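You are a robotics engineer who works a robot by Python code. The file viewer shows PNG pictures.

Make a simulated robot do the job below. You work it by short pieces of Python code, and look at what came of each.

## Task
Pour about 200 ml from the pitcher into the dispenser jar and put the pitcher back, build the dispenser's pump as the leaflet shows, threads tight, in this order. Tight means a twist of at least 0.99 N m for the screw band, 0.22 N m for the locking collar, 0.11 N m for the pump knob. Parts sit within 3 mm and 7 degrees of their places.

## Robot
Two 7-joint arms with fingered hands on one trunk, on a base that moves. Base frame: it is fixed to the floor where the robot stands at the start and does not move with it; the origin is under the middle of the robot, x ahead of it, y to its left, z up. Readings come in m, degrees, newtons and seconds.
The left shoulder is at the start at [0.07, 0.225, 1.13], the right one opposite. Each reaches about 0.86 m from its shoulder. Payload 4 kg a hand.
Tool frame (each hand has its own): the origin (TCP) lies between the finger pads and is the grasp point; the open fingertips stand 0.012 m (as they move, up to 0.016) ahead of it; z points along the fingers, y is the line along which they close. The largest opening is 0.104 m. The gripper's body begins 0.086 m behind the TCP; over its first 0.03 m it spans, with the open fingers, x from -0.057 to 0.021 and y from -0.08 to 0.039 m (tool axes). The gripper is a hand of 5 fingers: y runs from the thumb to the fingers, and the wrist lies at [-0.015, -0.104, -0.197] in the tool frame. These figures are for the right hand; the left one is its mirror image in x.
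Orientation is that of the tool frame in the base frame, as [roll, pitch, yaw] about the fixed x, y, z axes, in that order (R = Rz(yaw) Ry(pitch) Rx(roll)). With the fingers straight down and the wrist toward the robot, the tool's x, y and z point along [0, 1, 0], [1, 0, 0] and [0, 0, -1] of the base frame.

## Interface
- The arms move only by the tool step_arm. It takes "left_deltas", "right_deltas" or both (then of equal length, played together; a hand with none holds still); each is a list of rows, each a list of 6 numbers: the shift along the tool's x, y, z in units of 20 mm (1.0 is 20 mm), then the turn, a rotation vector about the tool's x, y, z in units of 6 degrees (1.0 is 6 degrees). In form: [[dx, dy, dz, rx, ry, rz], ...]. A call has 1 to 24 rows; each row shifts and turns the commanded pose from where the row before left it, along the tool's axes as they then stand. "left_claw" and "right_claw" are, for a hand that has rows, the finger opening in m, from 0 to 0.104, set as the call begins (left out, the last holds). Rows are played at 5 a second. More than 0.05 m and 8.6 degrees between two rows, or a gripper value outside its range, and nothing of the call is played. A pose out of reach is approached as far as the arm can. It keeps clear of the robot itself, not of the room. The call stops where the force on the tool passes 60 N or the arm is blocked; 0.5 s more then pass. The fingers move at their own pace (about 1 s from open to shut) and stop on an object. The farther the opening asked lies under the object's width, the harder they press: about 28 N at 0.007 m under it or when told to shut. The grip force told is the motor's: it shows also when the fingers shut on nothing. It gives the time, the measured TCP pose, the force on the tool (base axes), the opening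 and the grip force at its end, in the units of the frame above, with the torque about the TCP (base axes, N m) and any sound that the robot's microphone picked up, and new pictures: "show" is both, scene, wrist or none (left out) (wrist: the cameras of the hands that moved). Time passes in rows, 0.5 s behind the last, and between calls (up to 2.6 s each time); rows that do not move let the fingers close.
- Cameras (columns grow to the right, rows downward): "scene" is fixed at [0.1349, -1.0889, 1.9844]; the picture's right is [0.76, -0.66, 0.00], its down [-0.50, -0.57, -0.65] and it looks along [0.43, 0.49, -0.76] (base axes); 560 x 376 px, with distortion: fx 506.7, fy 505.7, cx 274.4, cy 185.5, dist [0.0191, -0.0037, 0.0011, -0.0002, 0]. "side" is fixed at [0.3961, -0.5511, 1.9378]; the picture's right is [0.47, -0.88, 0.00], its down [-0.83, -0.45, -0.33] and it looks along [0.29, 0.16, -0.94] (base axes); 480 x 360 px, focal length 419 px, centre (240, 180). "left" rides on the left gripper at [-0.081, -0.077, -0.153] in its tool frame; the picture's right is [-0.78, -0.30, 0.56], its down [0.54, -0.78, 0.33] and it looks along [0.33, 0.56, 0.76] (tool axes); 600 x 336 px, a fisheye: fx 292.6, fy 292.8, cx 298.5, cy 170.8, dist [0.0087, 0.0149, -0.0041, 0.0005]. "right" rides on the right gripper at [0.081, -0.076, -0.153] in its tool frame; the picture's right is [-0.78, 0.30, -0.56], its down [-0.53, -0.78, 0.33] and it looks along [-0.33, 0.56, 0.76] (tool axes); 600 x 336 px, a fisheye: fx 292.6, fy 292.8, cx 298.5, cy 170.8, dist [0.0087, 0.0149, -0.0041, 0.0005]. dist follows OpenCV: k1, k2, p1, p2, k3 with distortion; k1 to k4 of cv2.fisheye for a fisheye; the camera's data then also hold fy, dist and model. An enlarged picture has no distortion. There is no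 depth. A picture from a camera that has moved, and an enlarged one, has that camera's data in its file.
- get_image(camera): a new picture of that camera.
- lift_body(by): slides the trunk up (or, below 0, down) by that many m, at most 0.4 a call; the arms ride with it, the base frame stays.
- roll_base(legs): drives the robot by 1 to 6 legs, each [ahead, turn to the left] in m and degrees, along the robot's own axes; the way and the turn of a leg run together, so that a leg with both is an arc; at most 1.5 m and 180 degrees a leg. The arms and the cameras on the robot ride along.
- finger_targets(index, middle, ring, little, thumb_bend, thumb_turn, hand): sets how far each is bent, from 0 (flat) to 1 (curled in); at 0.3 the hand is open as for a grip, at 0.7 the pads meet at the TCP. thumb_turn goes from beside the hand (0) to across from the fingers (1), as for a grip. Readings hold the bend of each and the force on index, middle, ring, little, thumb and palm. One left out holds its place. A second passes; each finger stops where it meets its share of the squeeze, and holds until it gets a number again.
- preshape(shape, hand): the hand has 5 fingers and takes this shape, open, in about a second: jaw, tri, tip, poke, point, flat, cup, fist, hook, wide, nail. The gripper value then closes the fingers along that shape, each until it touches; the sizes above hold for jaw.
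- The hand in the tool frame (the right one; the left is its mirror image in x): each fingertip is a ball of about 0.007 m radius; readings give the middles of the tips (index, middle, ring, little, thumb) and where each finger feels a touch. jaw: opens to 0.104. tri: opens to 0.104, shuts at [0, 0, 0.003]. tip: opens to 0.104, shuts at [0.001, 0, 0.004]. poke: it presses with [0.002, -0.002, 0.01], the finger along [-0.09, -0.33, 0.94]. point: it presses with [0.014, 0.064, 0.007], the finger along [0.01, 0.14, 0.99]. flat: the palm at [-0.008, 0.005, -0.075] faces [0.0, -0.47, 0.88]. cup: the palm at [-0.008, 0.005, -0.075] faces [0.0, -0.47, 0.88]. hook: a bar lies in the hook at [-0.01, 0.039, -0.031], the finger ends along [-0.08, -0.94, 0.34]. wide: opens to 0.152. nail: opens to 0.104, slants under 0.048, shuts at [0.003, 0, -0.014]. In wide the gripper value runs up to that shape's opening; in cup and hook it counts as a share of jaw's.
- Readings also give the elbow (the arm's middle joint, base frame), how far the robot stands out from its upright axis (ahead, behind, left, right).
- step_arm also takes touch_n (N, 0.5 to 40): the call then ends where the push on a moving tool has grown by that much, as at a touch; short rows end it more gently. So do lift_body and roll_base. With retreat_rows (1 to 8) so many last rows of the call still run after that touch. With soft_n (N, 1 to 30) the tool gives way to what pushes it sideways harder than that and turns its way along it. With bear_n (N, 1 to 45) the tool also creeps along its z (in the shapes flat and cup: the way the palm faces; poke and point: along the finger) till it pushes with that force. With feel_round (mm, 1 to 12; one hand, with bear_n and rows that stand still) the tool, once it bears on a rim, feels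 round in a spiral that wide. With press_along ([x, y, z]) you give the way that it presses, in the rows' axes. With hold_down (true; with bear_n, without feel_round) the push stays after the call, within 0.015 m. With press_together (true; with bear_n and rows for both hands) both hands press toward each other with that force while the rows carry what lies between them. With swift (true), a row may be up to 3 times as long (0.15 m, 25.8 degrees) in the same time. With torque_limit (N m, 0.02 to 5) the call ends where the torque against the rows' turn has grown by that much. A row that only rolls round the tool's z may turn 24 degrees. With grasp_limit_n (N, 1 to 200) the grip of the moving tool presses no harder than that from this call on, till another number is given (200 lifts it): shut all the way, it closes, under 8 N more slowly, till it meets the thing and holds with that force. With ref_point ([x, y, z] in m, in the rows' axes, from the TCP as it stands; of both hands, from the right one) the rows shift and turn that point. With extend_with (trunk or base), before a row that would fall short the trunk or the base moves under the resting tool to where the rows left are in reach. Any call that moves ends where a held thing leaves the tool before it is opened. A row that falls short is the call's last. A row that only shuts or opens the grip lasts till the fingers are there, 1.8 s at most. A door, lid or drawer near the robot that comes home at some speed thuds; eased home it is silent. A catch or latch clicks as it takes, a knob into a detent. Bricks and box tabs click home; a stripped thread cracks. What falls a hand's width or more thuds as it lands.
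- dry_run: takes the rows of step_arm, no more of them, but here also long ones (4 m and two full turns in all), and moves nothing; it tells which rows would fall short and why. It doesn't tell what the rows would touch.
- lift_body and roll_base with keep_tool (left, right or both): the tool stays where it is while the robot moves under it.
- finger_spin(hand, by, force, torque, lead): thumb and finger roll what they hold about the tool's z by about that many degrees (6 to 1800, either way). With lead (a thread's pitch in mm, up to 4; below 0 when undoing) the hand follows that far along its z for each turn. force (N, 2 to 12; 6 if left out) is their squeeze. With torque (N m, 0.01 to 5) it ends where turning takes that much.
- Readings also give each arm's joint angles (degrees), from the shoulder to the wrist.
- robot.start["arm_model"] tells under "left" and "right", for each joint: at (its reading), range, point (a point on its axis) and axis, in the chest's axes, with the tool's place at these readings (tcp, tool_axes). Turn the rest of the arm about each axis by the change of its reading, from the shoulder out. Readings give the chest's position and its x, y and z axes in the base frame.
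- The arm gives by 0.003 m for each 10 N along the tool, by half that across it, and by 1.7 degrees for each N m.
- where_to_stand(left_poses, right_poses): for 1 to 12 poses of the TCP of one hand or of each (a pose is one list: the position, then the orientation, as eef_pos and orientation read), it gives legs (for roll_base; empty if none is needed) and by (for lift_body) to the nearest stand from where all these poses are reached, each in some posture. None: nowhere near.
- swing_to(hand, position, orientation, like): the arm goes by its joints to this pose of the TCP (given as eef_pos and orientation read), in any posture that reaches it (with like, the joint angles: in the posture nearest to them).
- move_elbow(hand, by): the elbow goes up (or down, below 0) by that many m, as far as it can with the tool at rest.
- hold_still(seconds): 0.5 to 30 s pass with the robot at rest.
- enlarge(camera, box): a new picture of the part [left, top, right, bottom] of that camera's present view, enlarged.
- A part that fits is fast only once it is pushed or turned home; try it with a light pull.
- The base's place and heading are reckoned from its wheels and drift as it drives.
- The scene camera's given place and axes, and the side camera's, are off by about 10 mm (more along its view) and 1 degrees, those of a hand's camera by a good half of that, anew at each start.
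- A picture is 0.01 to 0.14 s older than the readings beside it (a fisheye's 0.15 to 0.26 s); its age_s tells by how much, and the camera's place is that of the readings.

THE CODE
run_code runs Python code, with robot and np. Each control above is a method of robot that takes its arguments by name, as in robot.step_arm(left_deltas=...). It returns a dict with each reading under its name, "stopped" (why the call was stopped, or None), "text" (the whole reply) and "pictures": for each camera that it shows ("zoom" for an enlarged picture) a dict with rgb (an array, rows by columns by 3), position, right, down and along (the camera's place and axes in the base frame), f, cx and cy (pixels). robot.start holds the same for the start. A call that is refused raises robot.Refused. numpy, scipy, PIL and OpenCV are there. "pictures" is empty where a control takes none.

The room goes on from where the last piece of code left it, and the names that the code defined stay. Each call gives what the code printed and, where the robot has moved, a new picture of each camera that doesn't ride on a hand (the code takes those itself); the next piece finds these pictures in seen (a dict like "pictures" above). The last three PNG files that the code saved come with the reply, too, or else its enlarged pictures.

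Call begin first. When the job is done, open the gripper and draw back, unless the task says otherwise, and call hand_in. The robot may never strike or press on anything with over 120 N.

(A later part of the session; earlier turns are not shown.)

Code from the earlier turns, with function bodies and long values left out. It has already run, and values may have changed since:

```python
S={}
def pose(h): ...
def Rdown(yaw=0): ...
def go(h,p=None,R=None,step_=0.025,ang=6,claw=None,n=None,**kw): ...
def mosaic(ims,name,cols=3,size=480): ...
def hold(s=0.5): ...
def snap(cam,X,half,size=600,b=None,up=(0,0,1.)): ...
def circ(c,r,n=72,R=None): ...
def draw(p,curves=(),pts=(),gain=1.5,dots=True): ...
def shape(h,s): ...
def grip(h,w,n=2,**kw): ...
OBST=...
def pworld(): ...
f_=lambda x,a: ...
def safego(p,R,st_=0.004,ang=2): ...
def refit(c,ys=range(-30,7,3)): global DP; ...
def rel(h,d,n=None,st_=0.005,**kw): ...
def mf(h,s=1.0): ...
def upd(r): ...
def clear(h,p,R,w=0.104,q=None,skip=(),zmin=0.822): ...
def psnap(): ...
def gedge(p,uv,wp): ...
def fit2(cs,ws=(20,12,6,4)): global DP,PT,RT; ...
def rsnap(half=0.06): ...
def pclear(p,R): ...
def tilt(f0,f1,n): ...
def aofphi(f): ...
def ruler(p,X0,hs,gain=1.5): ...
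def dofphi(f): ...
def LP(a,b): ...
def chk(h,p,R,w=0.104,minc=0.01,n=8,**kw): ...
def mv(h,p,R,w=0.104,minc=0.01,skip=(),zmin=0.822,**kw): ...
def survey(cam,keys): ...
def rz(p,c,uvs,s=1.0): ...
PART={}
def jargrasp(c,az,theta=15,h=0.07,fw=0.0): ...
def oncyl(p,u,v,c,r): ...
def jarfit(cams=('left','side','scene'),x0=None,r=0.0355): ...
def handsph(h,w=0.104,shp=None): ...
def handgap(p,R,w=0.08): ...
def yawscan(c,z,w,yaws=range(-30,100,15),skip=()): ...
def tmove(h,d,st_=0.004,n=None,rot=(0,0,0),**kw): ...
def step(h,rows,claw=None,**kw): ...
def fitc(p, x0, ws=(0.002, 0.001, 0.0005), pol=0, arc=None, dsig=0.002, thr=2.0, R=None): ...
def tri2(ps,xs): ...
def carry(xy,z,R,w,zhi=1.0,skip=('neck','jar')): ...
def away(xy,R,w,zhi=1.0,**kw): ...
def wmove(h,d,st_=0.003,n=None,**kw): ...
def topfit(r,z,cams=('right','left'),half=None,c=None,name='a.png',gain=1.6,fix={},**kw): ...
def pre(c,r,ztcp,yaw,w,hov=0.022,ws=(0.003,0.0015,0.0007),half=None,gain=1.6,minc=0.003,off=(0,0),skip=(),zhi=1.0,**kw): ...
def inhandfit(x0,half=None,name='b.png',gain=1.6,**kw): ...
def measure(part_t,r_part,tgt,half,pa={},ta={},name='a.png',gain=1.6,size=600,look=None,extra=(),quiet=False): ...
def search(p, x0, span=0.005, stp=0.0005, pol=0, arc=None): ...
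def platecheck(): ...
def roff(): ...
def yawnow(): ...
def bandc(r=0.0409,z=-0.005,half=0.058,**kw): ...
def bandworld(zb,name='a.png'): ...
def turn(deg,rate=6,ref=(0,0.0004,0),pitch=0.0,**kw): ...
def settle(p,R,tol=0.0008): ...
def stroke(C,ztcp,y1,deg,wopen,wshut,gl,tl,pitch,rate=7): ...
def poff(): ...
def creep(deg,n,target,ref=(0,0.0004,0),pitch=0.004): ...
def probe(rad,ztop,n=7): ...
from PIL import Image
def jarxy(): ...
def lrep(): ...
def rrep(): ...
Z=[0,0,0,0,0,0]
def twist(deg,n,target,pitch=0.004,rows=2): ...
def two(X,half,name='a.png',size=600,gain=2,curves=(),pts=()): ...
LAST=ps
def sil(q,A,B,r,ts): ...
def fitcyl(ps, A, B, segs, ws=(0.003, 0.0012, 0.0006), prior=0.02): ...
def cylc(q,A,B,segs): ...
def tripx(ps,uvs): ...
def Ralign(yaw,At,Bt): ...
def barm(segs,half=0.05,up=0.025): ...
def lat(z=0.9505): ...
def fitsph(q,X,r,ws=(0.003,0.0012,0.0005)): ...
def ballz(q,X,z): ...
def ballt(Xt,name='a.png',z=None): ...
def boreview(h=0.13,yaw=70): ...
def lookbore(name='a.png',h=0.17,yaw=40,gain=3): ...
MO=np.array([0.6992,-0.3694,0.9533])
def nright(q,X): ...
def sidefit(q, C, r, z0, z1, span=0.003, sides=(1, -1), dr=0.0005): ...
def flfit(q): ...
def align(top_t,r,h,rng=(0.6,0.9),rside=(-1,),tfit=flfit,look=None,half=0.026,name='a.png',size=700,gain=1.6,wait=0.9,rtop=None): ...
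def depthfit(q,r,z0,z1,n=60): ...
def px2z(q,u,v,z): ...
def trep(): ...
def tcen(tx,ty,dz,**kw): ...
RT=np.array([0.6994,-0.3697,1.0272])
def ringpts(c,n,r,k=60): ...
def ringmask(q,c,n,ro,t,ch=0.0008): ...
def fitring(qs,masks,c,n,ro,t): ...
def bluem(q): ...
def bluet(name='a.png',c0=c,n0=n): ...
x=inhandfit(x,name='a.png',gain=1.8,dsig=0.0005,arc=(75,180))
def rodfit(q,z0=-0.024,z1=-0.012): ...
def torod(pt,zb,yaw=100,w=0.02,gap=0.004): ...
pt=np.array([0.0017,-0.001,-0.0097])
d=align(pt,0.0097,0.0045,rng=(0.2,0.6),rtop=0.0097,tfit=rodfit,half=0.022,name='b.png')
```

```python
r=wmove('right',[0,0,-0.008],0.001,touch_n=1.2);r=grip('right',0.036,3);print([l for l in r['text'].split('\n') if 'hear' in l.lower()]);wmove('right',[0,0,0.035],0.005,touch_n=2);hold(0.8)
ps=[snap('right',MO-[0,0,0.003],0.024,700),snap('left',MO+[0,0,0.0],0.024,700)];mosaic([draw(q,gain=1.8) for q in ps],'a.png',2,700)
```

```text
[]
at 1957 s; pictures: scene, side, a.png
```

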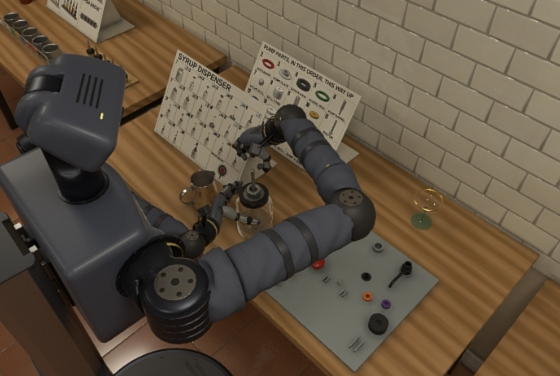

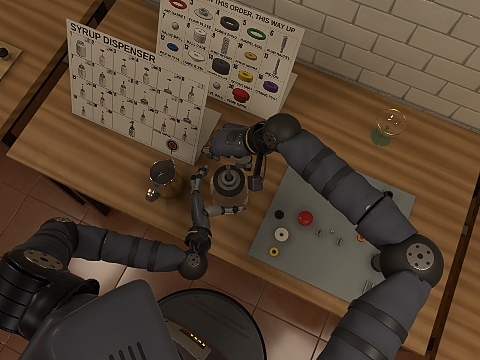

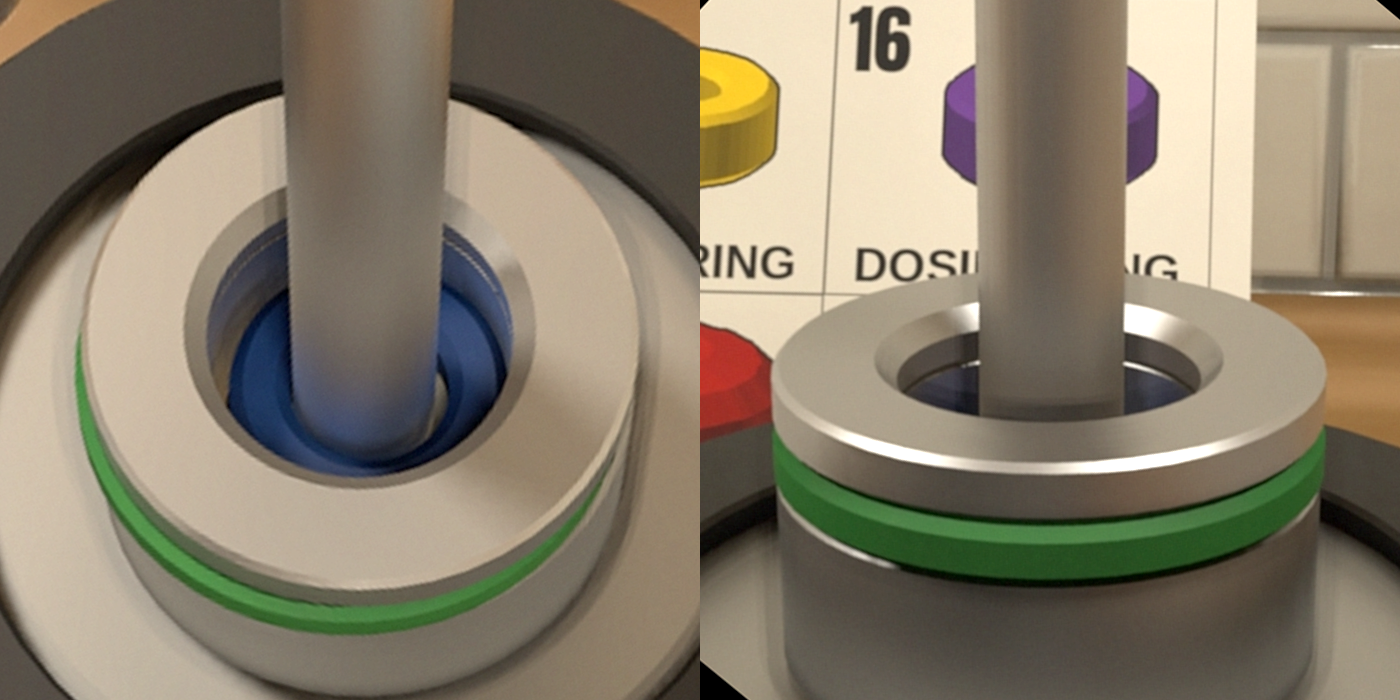

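```python
q=ps[0];C,e,cv=flfit(q);print(C,e)
cvs=[circ(np.r_[C[:2],C[2]+0.0003-dz],0.0098) for dz in (0.008,0.010,0.012)]
Image.fromarray(draw(snap('right',MO-[0,0,0.005],0.016,900),cvs,gain=2.2)).save('a.png')
im=q['rgb'];print(q['position']-MO)
```

```text
[ 0.6998 -0.3696  0.9531] (0.03, 55)
[-0.0687 -0.0947  0.2454]
at 1957 s; pictures: a.png
```

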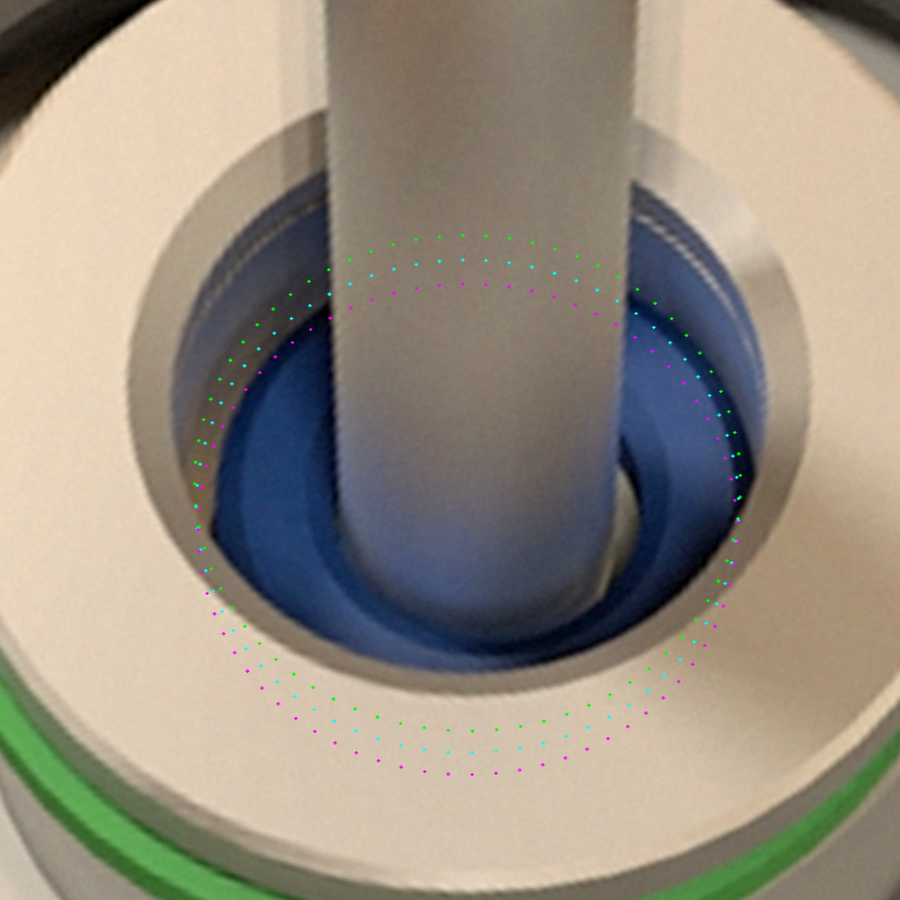

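```python
bu=PART['bush'].copy();OBST['yellow']=(0.619,-0.5505,0.012,0.797);OBST['orange']=(0.7711,-0.7451,0.012,0.797);OBST['purple']=(0.7915,-0.7913,0.012,0.797)
wmove('right',[0,0,0.025],0.008);shape('right','tri');grip('right',0.052,2)
for y in (50,65,80,95): print(y,clear('right',np.r_[bu[:2],0.8005],Rdown(y),0.052,skip=('bush',),zmin=0.7),handgap(np.r_[bu[:2],0.8005],Rdown(y),0.052),handgap(np.r_[bu[:2],0.88],Rdown(y),0.052))
d=pre(bu-[0,0,0.0007,0],0.019,0.8008,80,0.052,hov=0.022,off=(0.0,-0.0002),gain=1.4,skip=('bush',),zhi=1.065,half=0.035,arc=(70,180));print(d)
```

```text
50 (0.004, 'teeA') 0.072 0.065
65 (0.007, 'teeA') 0.068 0.06
80 (0.014, 'teeA') 0.067 0.059
95 (0.022, 'teeA') 0.068 0.059
every row is in reach (0.014, 'teeA')
seen [ 0.6713 -0.5485  0.7981] 0.03 70 in tool [-0.0003 -0.0022  0.025 ]
[-0.0003 -0.001   0.0223]
at 1969 s; pictures: scene, side, a.png
```

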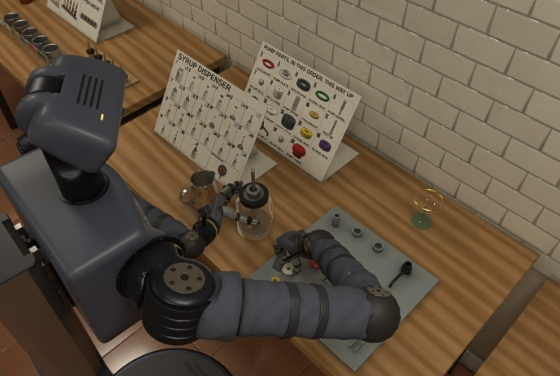

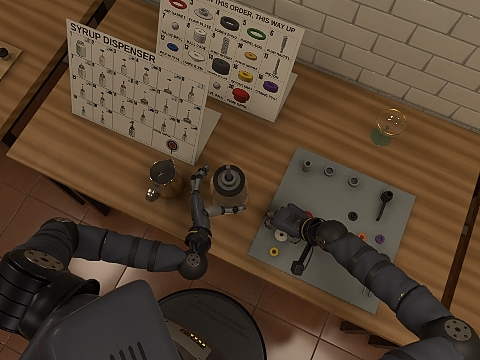

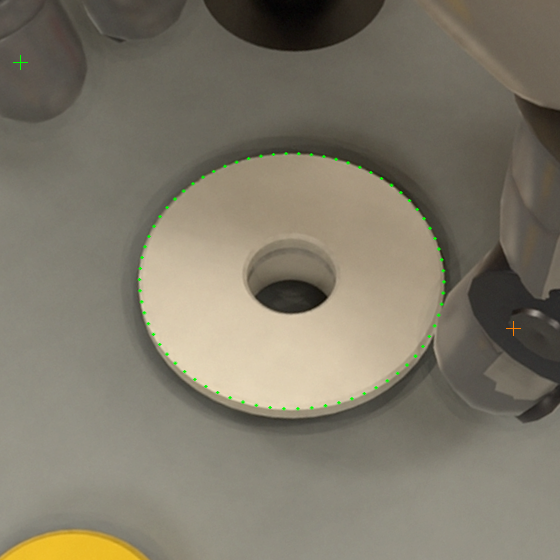

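```python
r=tmove('right',d-[0,0,0.002],0.004,touch_n=2);r=tmove('right',[0,0,0.0025],0.0006,touch_n=1.5);hold(0.5);print(S['right_eef_pos'],S['right_mean force'])
x=inhandfit([0,-0.0012,S['right_eef_pos'][2]-0.7981,0.019],name=None,dsig=0.0003,arc=(70,180))
grip('right',0.0,7,grasp_limit_n=3.5);hold(0.5);rrep();print(S.get('right_touch'),S['right_fingertips'])
wmove('right',[0,0,0.008],0.002);hold(1.5);x=inhandfit(x,name='a.png',dsig=0.0005,arc=(70,180),gain=1.4);rrep();print(S.get('right_touch'))
```

```text
[0.672, -0.5474, 0.7999] [0.24, -0.05, 0.58]
in hand [ 0.0002 -0.0015  0.002   0.019 ] 0.02 72
yaw 80.3 z 0.8001 w 0.0305 gf 3.2 ff [2.9, 2.0, 0.0, 0.0, 4.7, 0.0] F [-0.8, -0.1, 0.7] M [0.01, -0.01, 0.0] | LM [0.02, 0.01, -0.02] Lff [0.1, 0.0, 0.0, 0.1, 0.0, 0.0]
[[0.0076, 0.0177, 0.0043], [-0.0071, 0.0165, 0.0032], None, None, [0.0018, -0.0212, 0.0038]] [[0.0094, 0.0206, 0.0035], [-0.0091, 0.021, 0.0036], [-0.0245, -0.0057, -0.061], [-0.0359, -0.0063, -0.0675], [0.0005, -0.0257, 0.0027]]
in hand [ 0.0005 -0.0014  0.0021  0.019 ] 0.08 62
yaw 80.3 z 0.8081 w 0.0305 gf 3.4 ff [2.5, 1.9, 0.0, 0.0, 4.3, 0.0] F [0.3, 0.1, -0.6] M [-0.03, -0.02, 0.01] | LM [-0.04, -0.01, -0.01] Lff [0.1, 0.1, 0.1, 0.1, 0.1, 0.0]
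[[0.0072, 0.0165, 0.0027], [-0.0076, 0.0162, 0.0031], None, None, [0.0007, -0.0207, 0.0025]]
at 1979 s; pictures: scene, side, a.png
```

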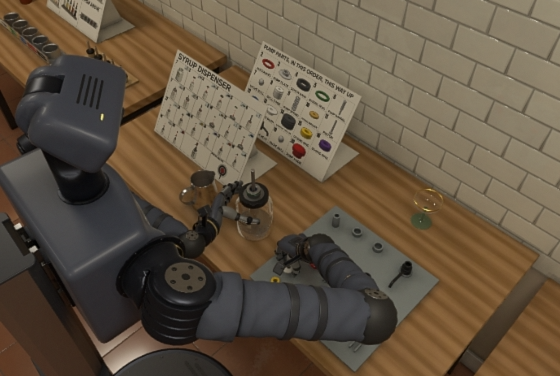

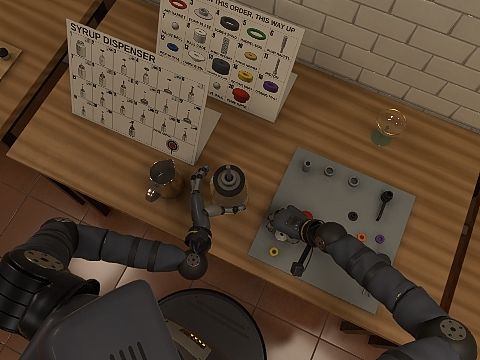

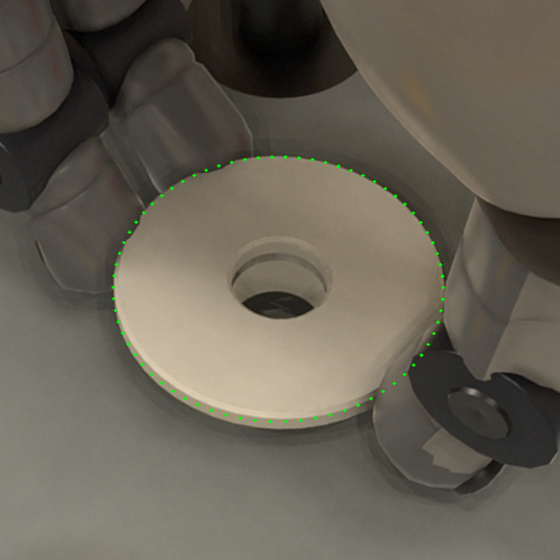

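```python
del OBST['bush'];pt=np.array([0.0004,-0.0014,0.0019]);torod(pt,0.012,w=0.035)
def align2(top_t,rtop,r,z0,z1,tfit=None,**kw):
    # right: top circle; left: sides between z0 and z1 below the top
    return align(top_t,r,z1,rng=(z0/z1,1.0),rtop=rtop,tfit=tfit or rodfit,**kw)
d=align2(pt,0.019,0.0097,0.0055,0.009,half=0.028,gain=1.4);rrep()
```

```text
right-only offset mm [-0.4 -0.7] dz 13.2
right side off 0.09 (0.13, 44) 0.005 [ 0.7    -0.3701  1.0272]
left side off 0.40 0.0098 0.0049 [ 0.6994 -0.3696  1.0272]
offset mm [-0.21 -0.43] tcp [ 0.6999 -0.3692  1.0425]
yaw 99.9 z 1.0430 w 0.0305 gf 3.7 ff [2.3, 1.8, 0.0, 0.1, 4.1, 0.0] F [0.7, 0.4, -0.3] M [-0.03, -0.01, 0.01] | LM [0.01, -0.02, 0.0] Lff [0.1, 0.0, 0.0, 0.0, 0.0, 0.1]
at 1988 s; pictures: scene, side, a.png
```

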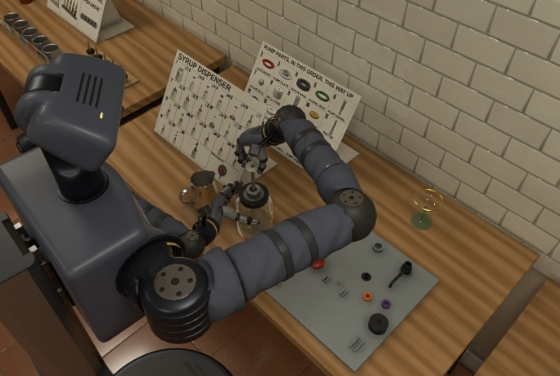

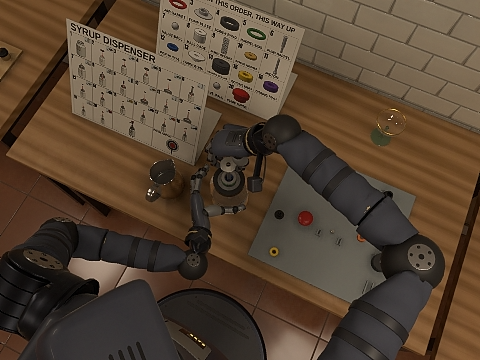

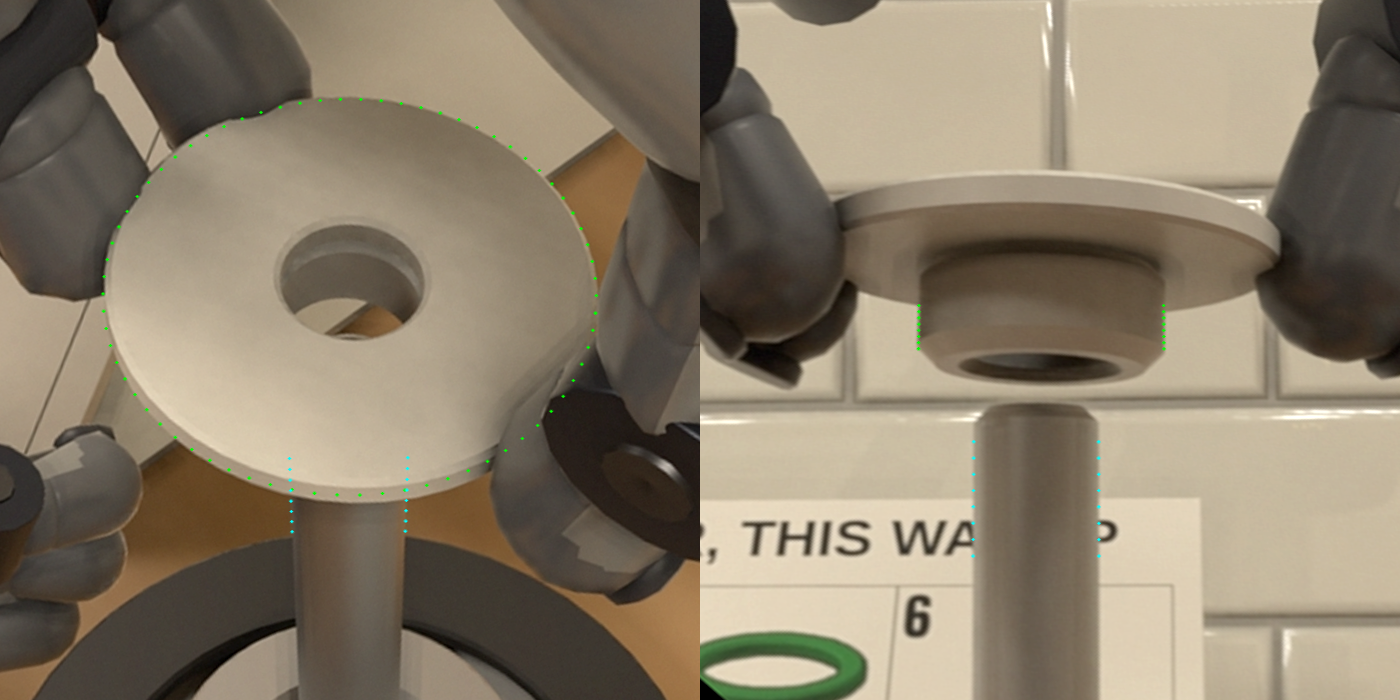

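```python
r=wmove('right',[0.0002,0.0004,-0.016],0.0008,touch_n=1.2);print(mf('right',0.6),S['right_eef_pos'])
if not r['stopped']:
    r=wmove('right',[0,0,-0.04],0.002,touch_n=1.2);print(mf('right',0.8),S['right_eef_pos'])
rrep();p,R=pose('right')
ps=[snap('right',RT-[0,0,0.012],0.045,700),snap('left',RT-[0,0,0.015],0.06,700)];mosaic([draw(q,gain=1.8) for q in ps],'a.png',2,700)
```

```text
[ 0.01 -0.49 -0.39] [0.7012, -0.369, 1.0278]
[ 0.17 -0.23  0.1 ] [0.7001, -0.3687, 0.9876]
yaw 99.9 z 0.9876 w 0.0305 gf 3.6 ff [2.2, 1.9, 0.1, 0.1, 4.0, 0.0] F [-1.3, -0.1, 0.6] M [0.01, 0.0, -0.01] | LM [0.0, -0.01, -0.01] Lff [0.0, 0.1, 0.0, 0.0, 0.0, 0.0]
at 1998 s; pictures: scene, side, a.png
```

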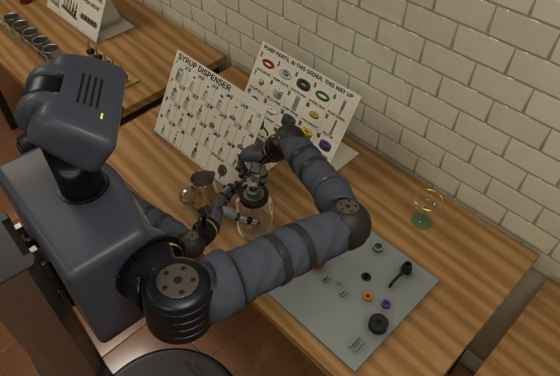

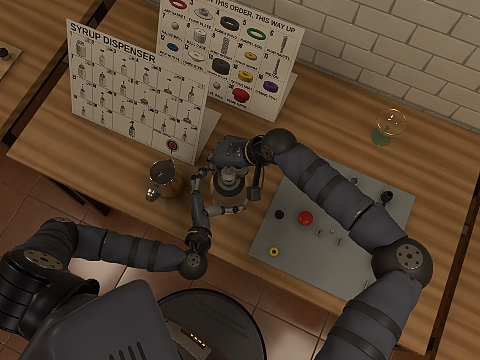

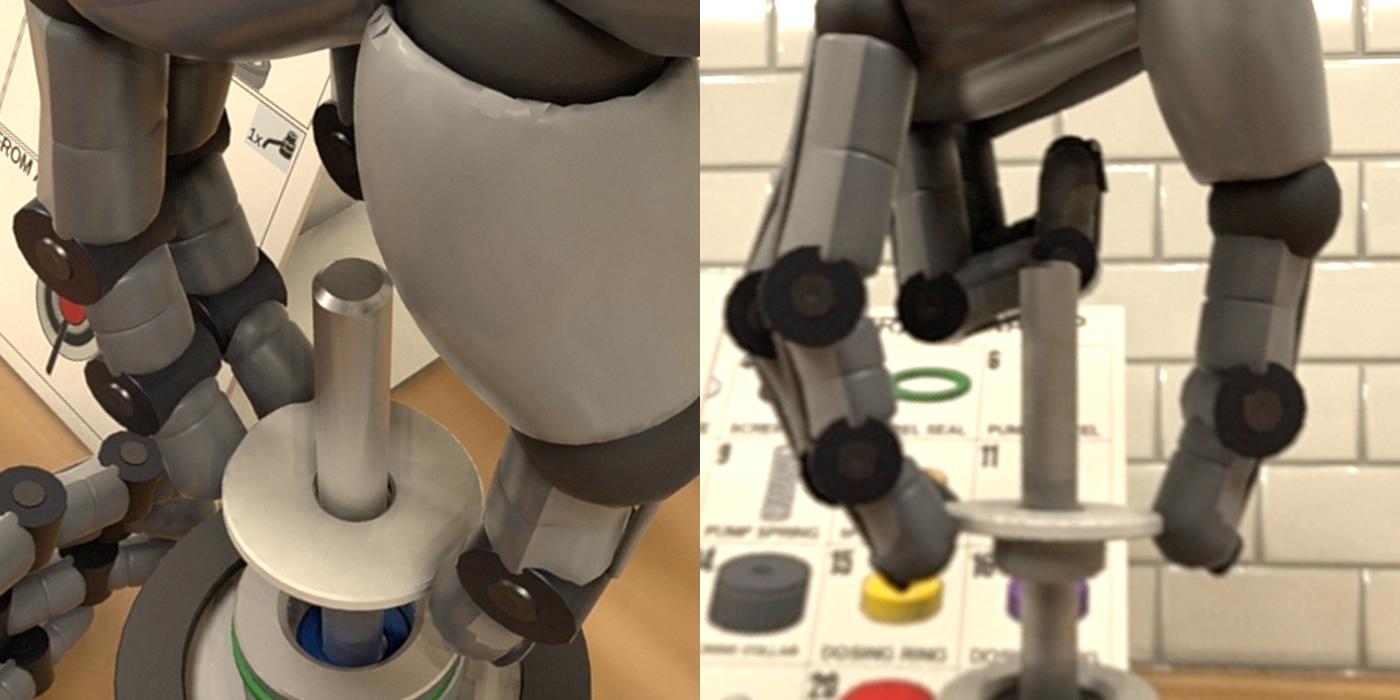

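```python
r=wmove('right',[0,0,-0.018],0.002,touch_n=1.2);r=wmove('right',[0,0,-0.0065],0.0008,touch_n=1.2);print(mf('right',0.8),S['right_eef_pos']);rrep()
ps=[snap('left',RT-[0,0,0.0],0.03,600),snap('left',MO+[0,0,0.005],0.03,600)];mosaic([draw(q,gain=2.2) for q in ps],'b.png',2,600)
grip('right',0.056,3);hold(0.6);two(MO+[0,0,0.002],0.03,size=700,gain=1.6);
```

```text
STOP: stopped in row 9 (right hand): the force on the tool changed by as much as was asked
[0.41 1.33 0.84] [0.7006, -0.3687, 0.9632]
yaw 99.9 z 0.9632 w 0.0241 gf 3.6 ff [0.8, 1.5, 0.0, 0.0, 1.7, 0.1] F [-0.1, 1.5, 1.1] M [-0.01, -0.05, -0.03] | LM [0.01, -0.02, -0.01] Lff [0.0, 0.0, 0.1, 0.0, 0.0, 0.2]
at 2005 s; pictures: scene, side, b.png, a.png
```

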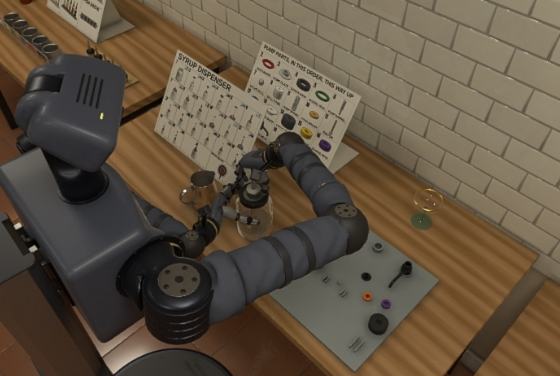

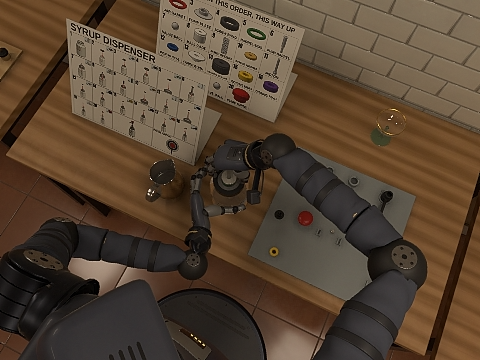

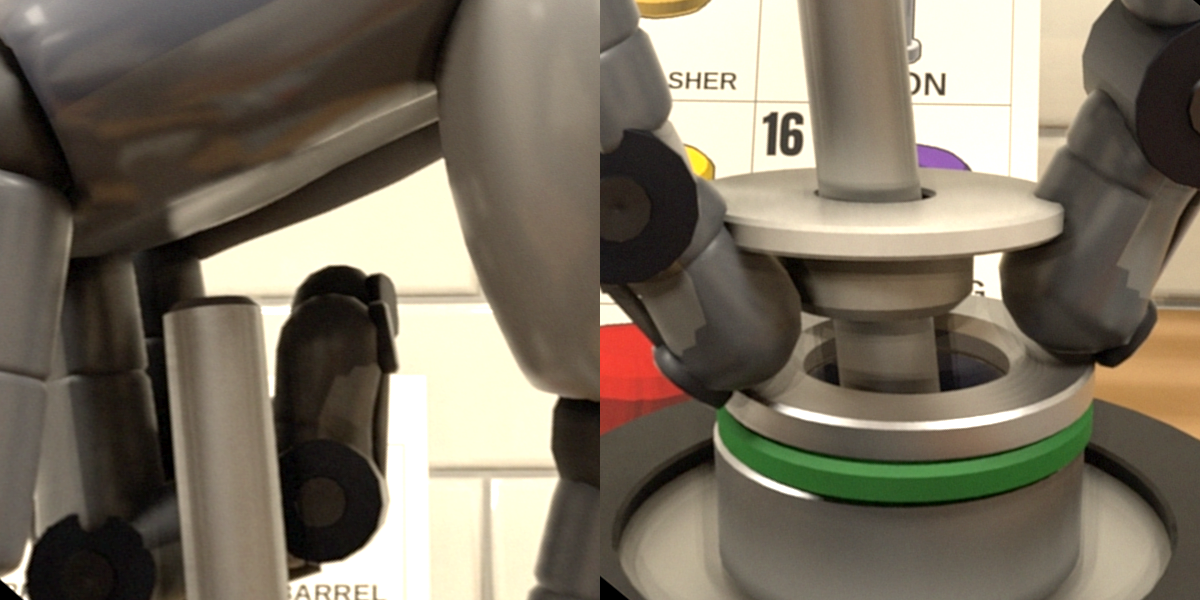

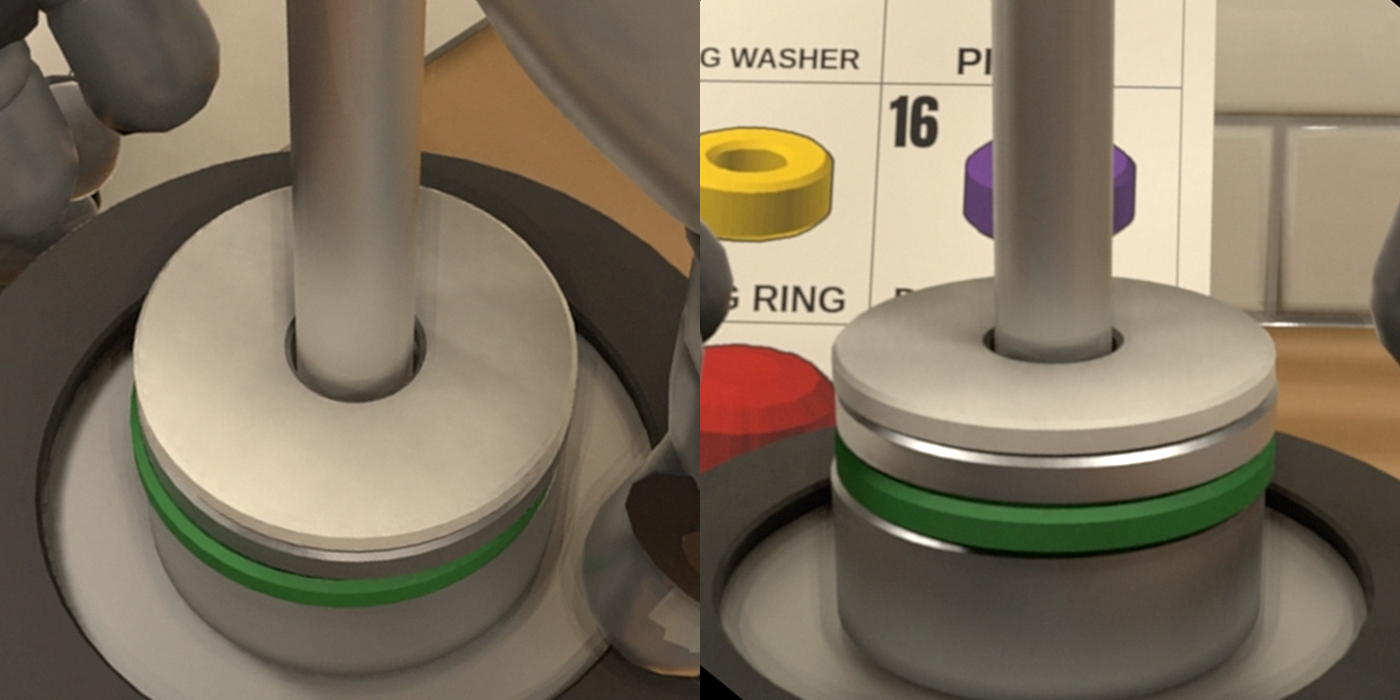

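```python
wmove('right',[0,0,0.085],0.006,touch_n=2);hold(0.8)
c=snap('left',np.r_[MO[:2],0.99],0.055,700);C1,r1,cv1=sidefit(c,RT,0.0049,1.01,1.024);C0,r0,cv0=sidefit(c,RT,0.0049,0.962,0.975);print(C1,C0)
Image.fromarray(draw(c,[cv1,cv0,circ(RT,0.004),circ(np.r_[MO[:2],0.9558],0.019)],gain=1.6)).save('b.png')
co=PART['collar'].copy();grip('right',0.066,2);yawscan(co,0.8095,0.066,range(20,111,15),skip=('collar',))
d=pre(co,0.0232,0.8105,60,0.066,hov=0.025,off=(0.0,-0.0002),gain=2.5,skip=('collar',),zhi=1.065,half=0.04,arc=(70,180));print(d,S['right_joint angles'])
```

```text
[ 0.6994 -0.3695] [ 0.6994 -0.3696]
[(20, 0.011, 'purple'), (35, 0.01, 'purple'), (50, 0.013, 'purple'), (65, 0.02, 'purple'), (80, 0.025, 'orange'), (95, 0.03, 'orange'), (110, 0.038, 'orange')]
every row is in reach (0.018, 'purple')
seen [ 0.7288 -0.8172  0.813 ] 0.1 50 in tool [-0.0002 -0.0008  0.0218]
[-0.0002  0.0004  0.0242] [64.9, 62.4, -99.3, 80.2, 124.9, -34.6, -70.1]
at 2022 s; pictures: scene, side, b.png, a.png
```

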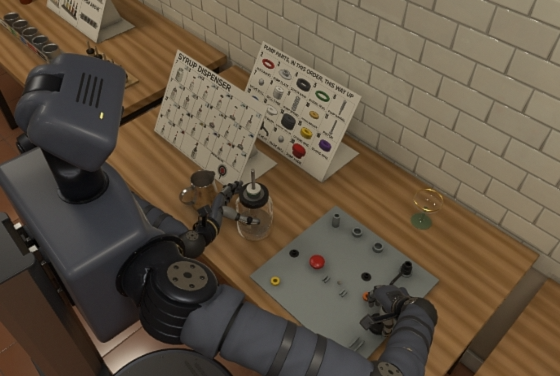

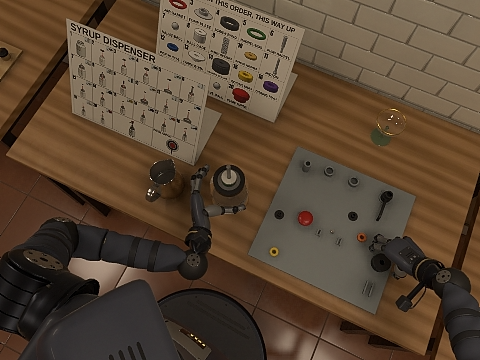

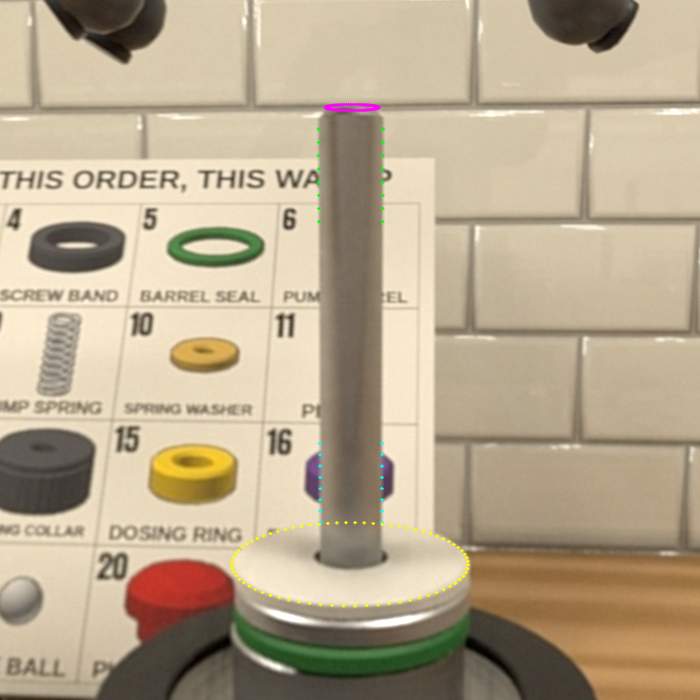

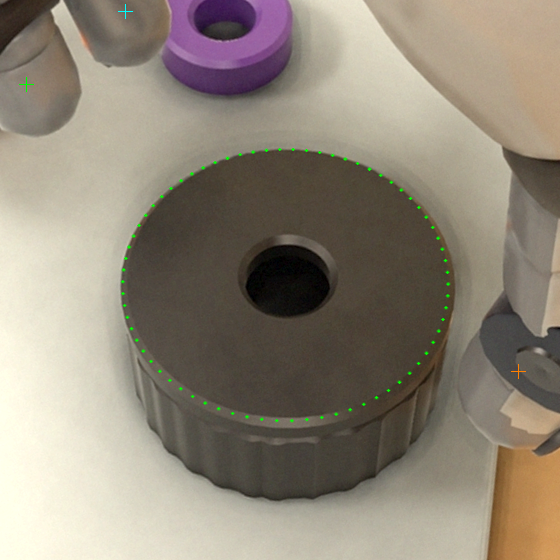

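```python
q=LAST[0];p,R=q['tool'];x=fitc(q,np.r_[0.7288,-0.8175,0.8122,0.0239],ws=(0.0012,0.0006),dsig=0.0003,arc=(70,180));print(x);xt=R.T@(x[0][:3]-p)
r=tmove('right',[xt[0],xt[1]+0.0015,p[2]-0.8098],0.004,touch_n=2)
x=inhandfit([0,-0.0015,-0.0024,0.0239],name=None,dsig=0.0003,arc=(70,180),ws=(0.0015,0.0007));print(S['right_eef_pos'])
grip('right',0.0,6,grasp_limit_n=7);hold(0.5);rrep();print(S.get('right_touch'),S['right_fingertips'])
wmove('right',[0,0,0.01],0.003);print(mf('right',1.0));x=inhandfit(x,name='a.png',dsig=0.0004,arc=(70,180),gain=2.5,ws=(0.0015,0.0007));rrep();print(S.get('right_touch'))
```

```text
(array([ 0.7287, -0.8176,  0.8121,  0.0239]), 0.05, 68)
in hand [ 0.0002 -0.0013 -0.0024  0.0239] 0.06 64
[0.729, -0.8172, 0.81]
yaw 60.1 z 0.8099 w 0.0405 gf 6.6 ff [3.0, 3.4, 0.1, 0.0, 6.7, 0.0] F [-0.1, -0.3, -0.3] M [0.0, 0.03, 0.01] | LM [0.0, -0.01, -0.02] Lff [0.1, 0.0, 0.0, 0.0, 0.1, 0.0]
[[0.0067, 0.0211, 0.0041], [-0.0078, 0.0218, 0.0035], None, None, [-0.0004, -0.0253, 0.0021]] [[0.0086, 0.0266, 0.0037], [-0.0099, 0.0258, 0.0041], [-0.0259, -0.0049, -0.0653], [-0.0369, -0.006, -0.0709], [0.0001, -0.0298, 0.0032]]
[ 0.21 -0.02 -0.05]
in hand [ 0.0004 -0.0012 -0.0022  0.0239] 0.08 42
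yaw 60.1 z 0.8190 w 0.0409 gf 6.9 ff [3.3, 3.6, 0.0, 0.0, 7.1, 0.0] F [-0.1, 0.4, 0.5] M [-0.01, 0.01, -0.01] | LM [-0.04, 0.0, -0.03] Lff [0.0, 0.0, 0.0, 0.1, 0.0, 0.0]
[[0.0078, 0.0209, 0.0033], [-0.0061, 0.0222, 0.0036], None, None, [-0.0007, -0.0244, 0.0015]]
at 2030 s; pictures: scene, side, a.png
```

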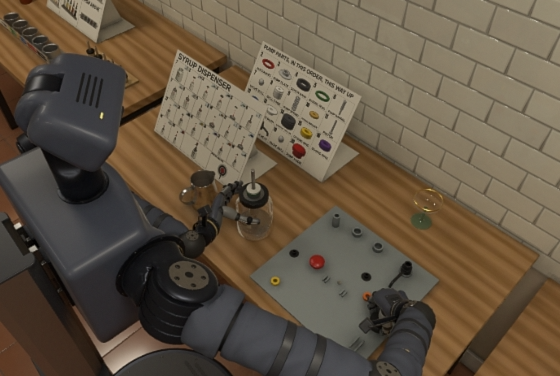

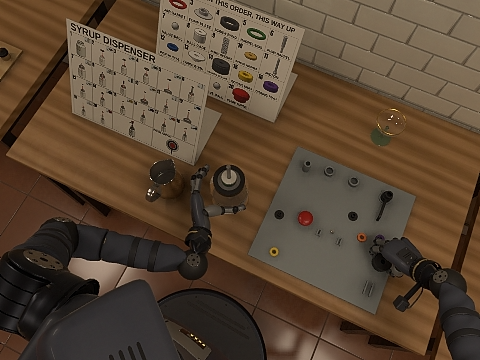

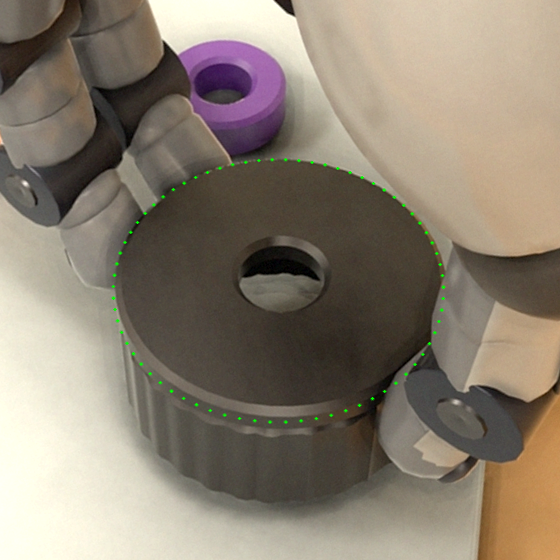

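```python
del OBST['collar'];pt=np.array([0.0003,-0.0013,-0.0022]);torod(pt,0.0217,w=0.045,gap=0.005)
def rodfit2(q):
    if q['cam']=='left': return rodfit(q)
    C,rr,cv=sidefit(q,RT,0.0049,0.975,0.995,span=0.003,dr=0.0002);return np.r_[C,RT[2]],round(rr,4),cv
d=align2(pt,0.0239,0.0238,0.015,0.022,tfit=rodfit2,half=0.038,gain=2.0);rrep()
```

```text
right-only offset mm [-0.4  1.4] dz 27.6
right side off -1.23 (0.04, 55) 0.0049 [ 0.7006 -0.3706  1.0272]
left side off -0.81 0.024050000000000002 0.0049 [ 0.6994 -0.3695  1.0272]
offset mm [-1.03  0.68] tcp [ 0.6997 -0.3677  1.0525]
yaw 100.0 z 1.0526 w 0.0402 gf 6.9 ff [2.9, 4.6, 0.1, 0.1, 7.2, 0.1] F [-0.3, -0.3, -0.4] M [0.0, 0.03, -0.01] | LM [0.02, 0.0, -0.01] Lff [0.0, 0.0, 0.0, 0.1, 0.0, 0.1]
at 2043 s; pictures: scene, side, a.png
```

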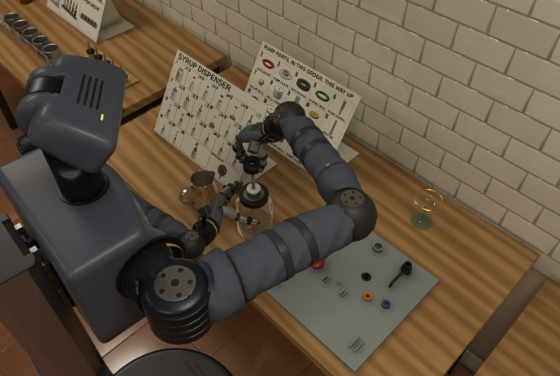

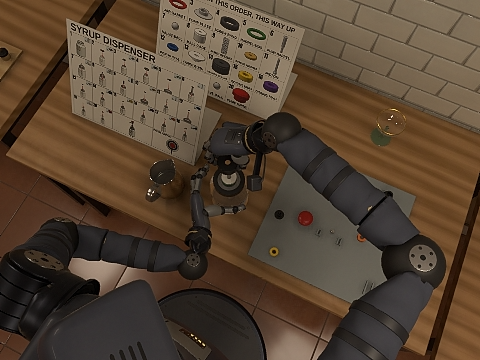

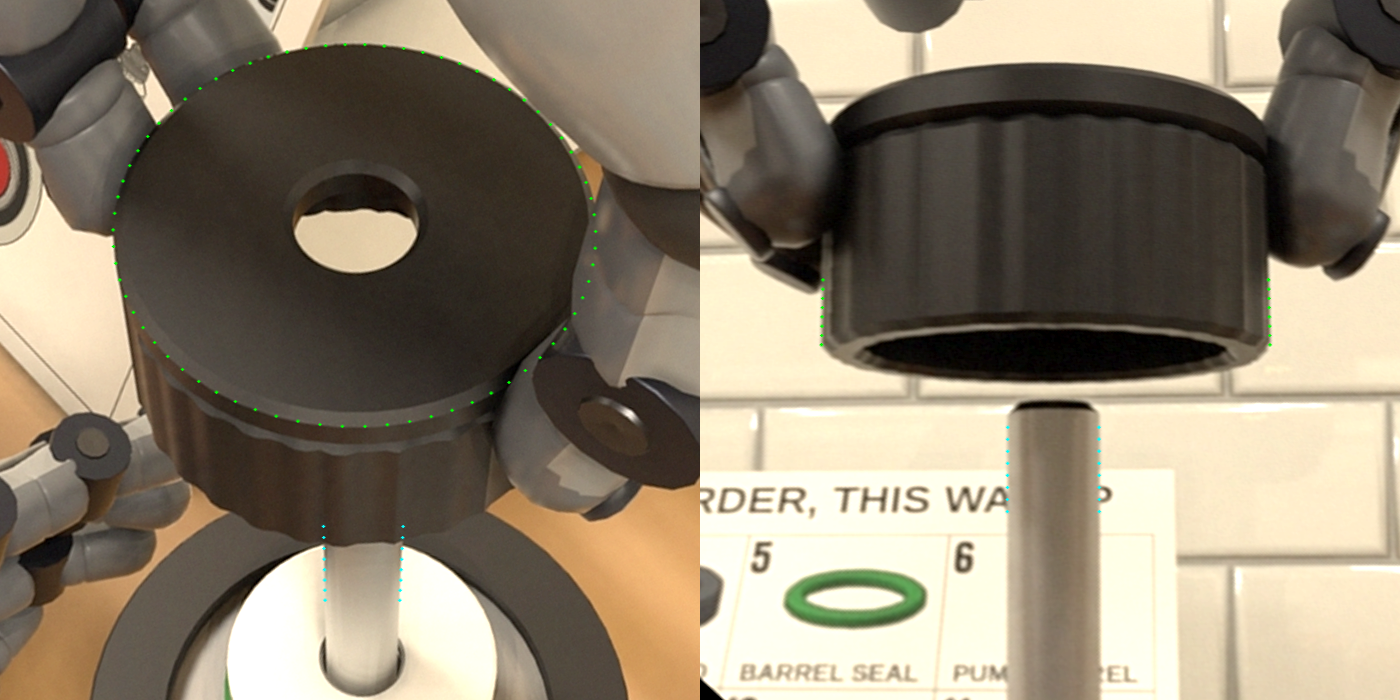

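```python
wmove('right',[0.001,-0.0006,-0.021],0.003,touch_n=1.5);hold(0.8);two(RT,0.034,'b.png',gain=2.2)
r=wmove('right',[0,0,-0.012],0.0008,touch_n=1.2);print(mf('right',0.8),S['right_eef_pos']);two(RT-[0,0,0.005],0.034,'a.png',gain=2.2);rrep()
```

```text
[-0.05  0.15 -0.21] [0.6994, -0.3679, 1.0202]
yaw 100.0 z 1.0202 w 0.0402 gf 7.2 ff [2.9, 4.6, 0.0, 0.0, 7.2, 0.0] F [-0.1, -0.5, -1.1] M [0.02, 0.01, 0.01] | LM [0.0, -0.02, 0.0] Lff [0.1, 0.0, 0.0, 0.0, 0.0, 0.0]
at 2050 s; pictures: scene, side, b.png, a.png
```

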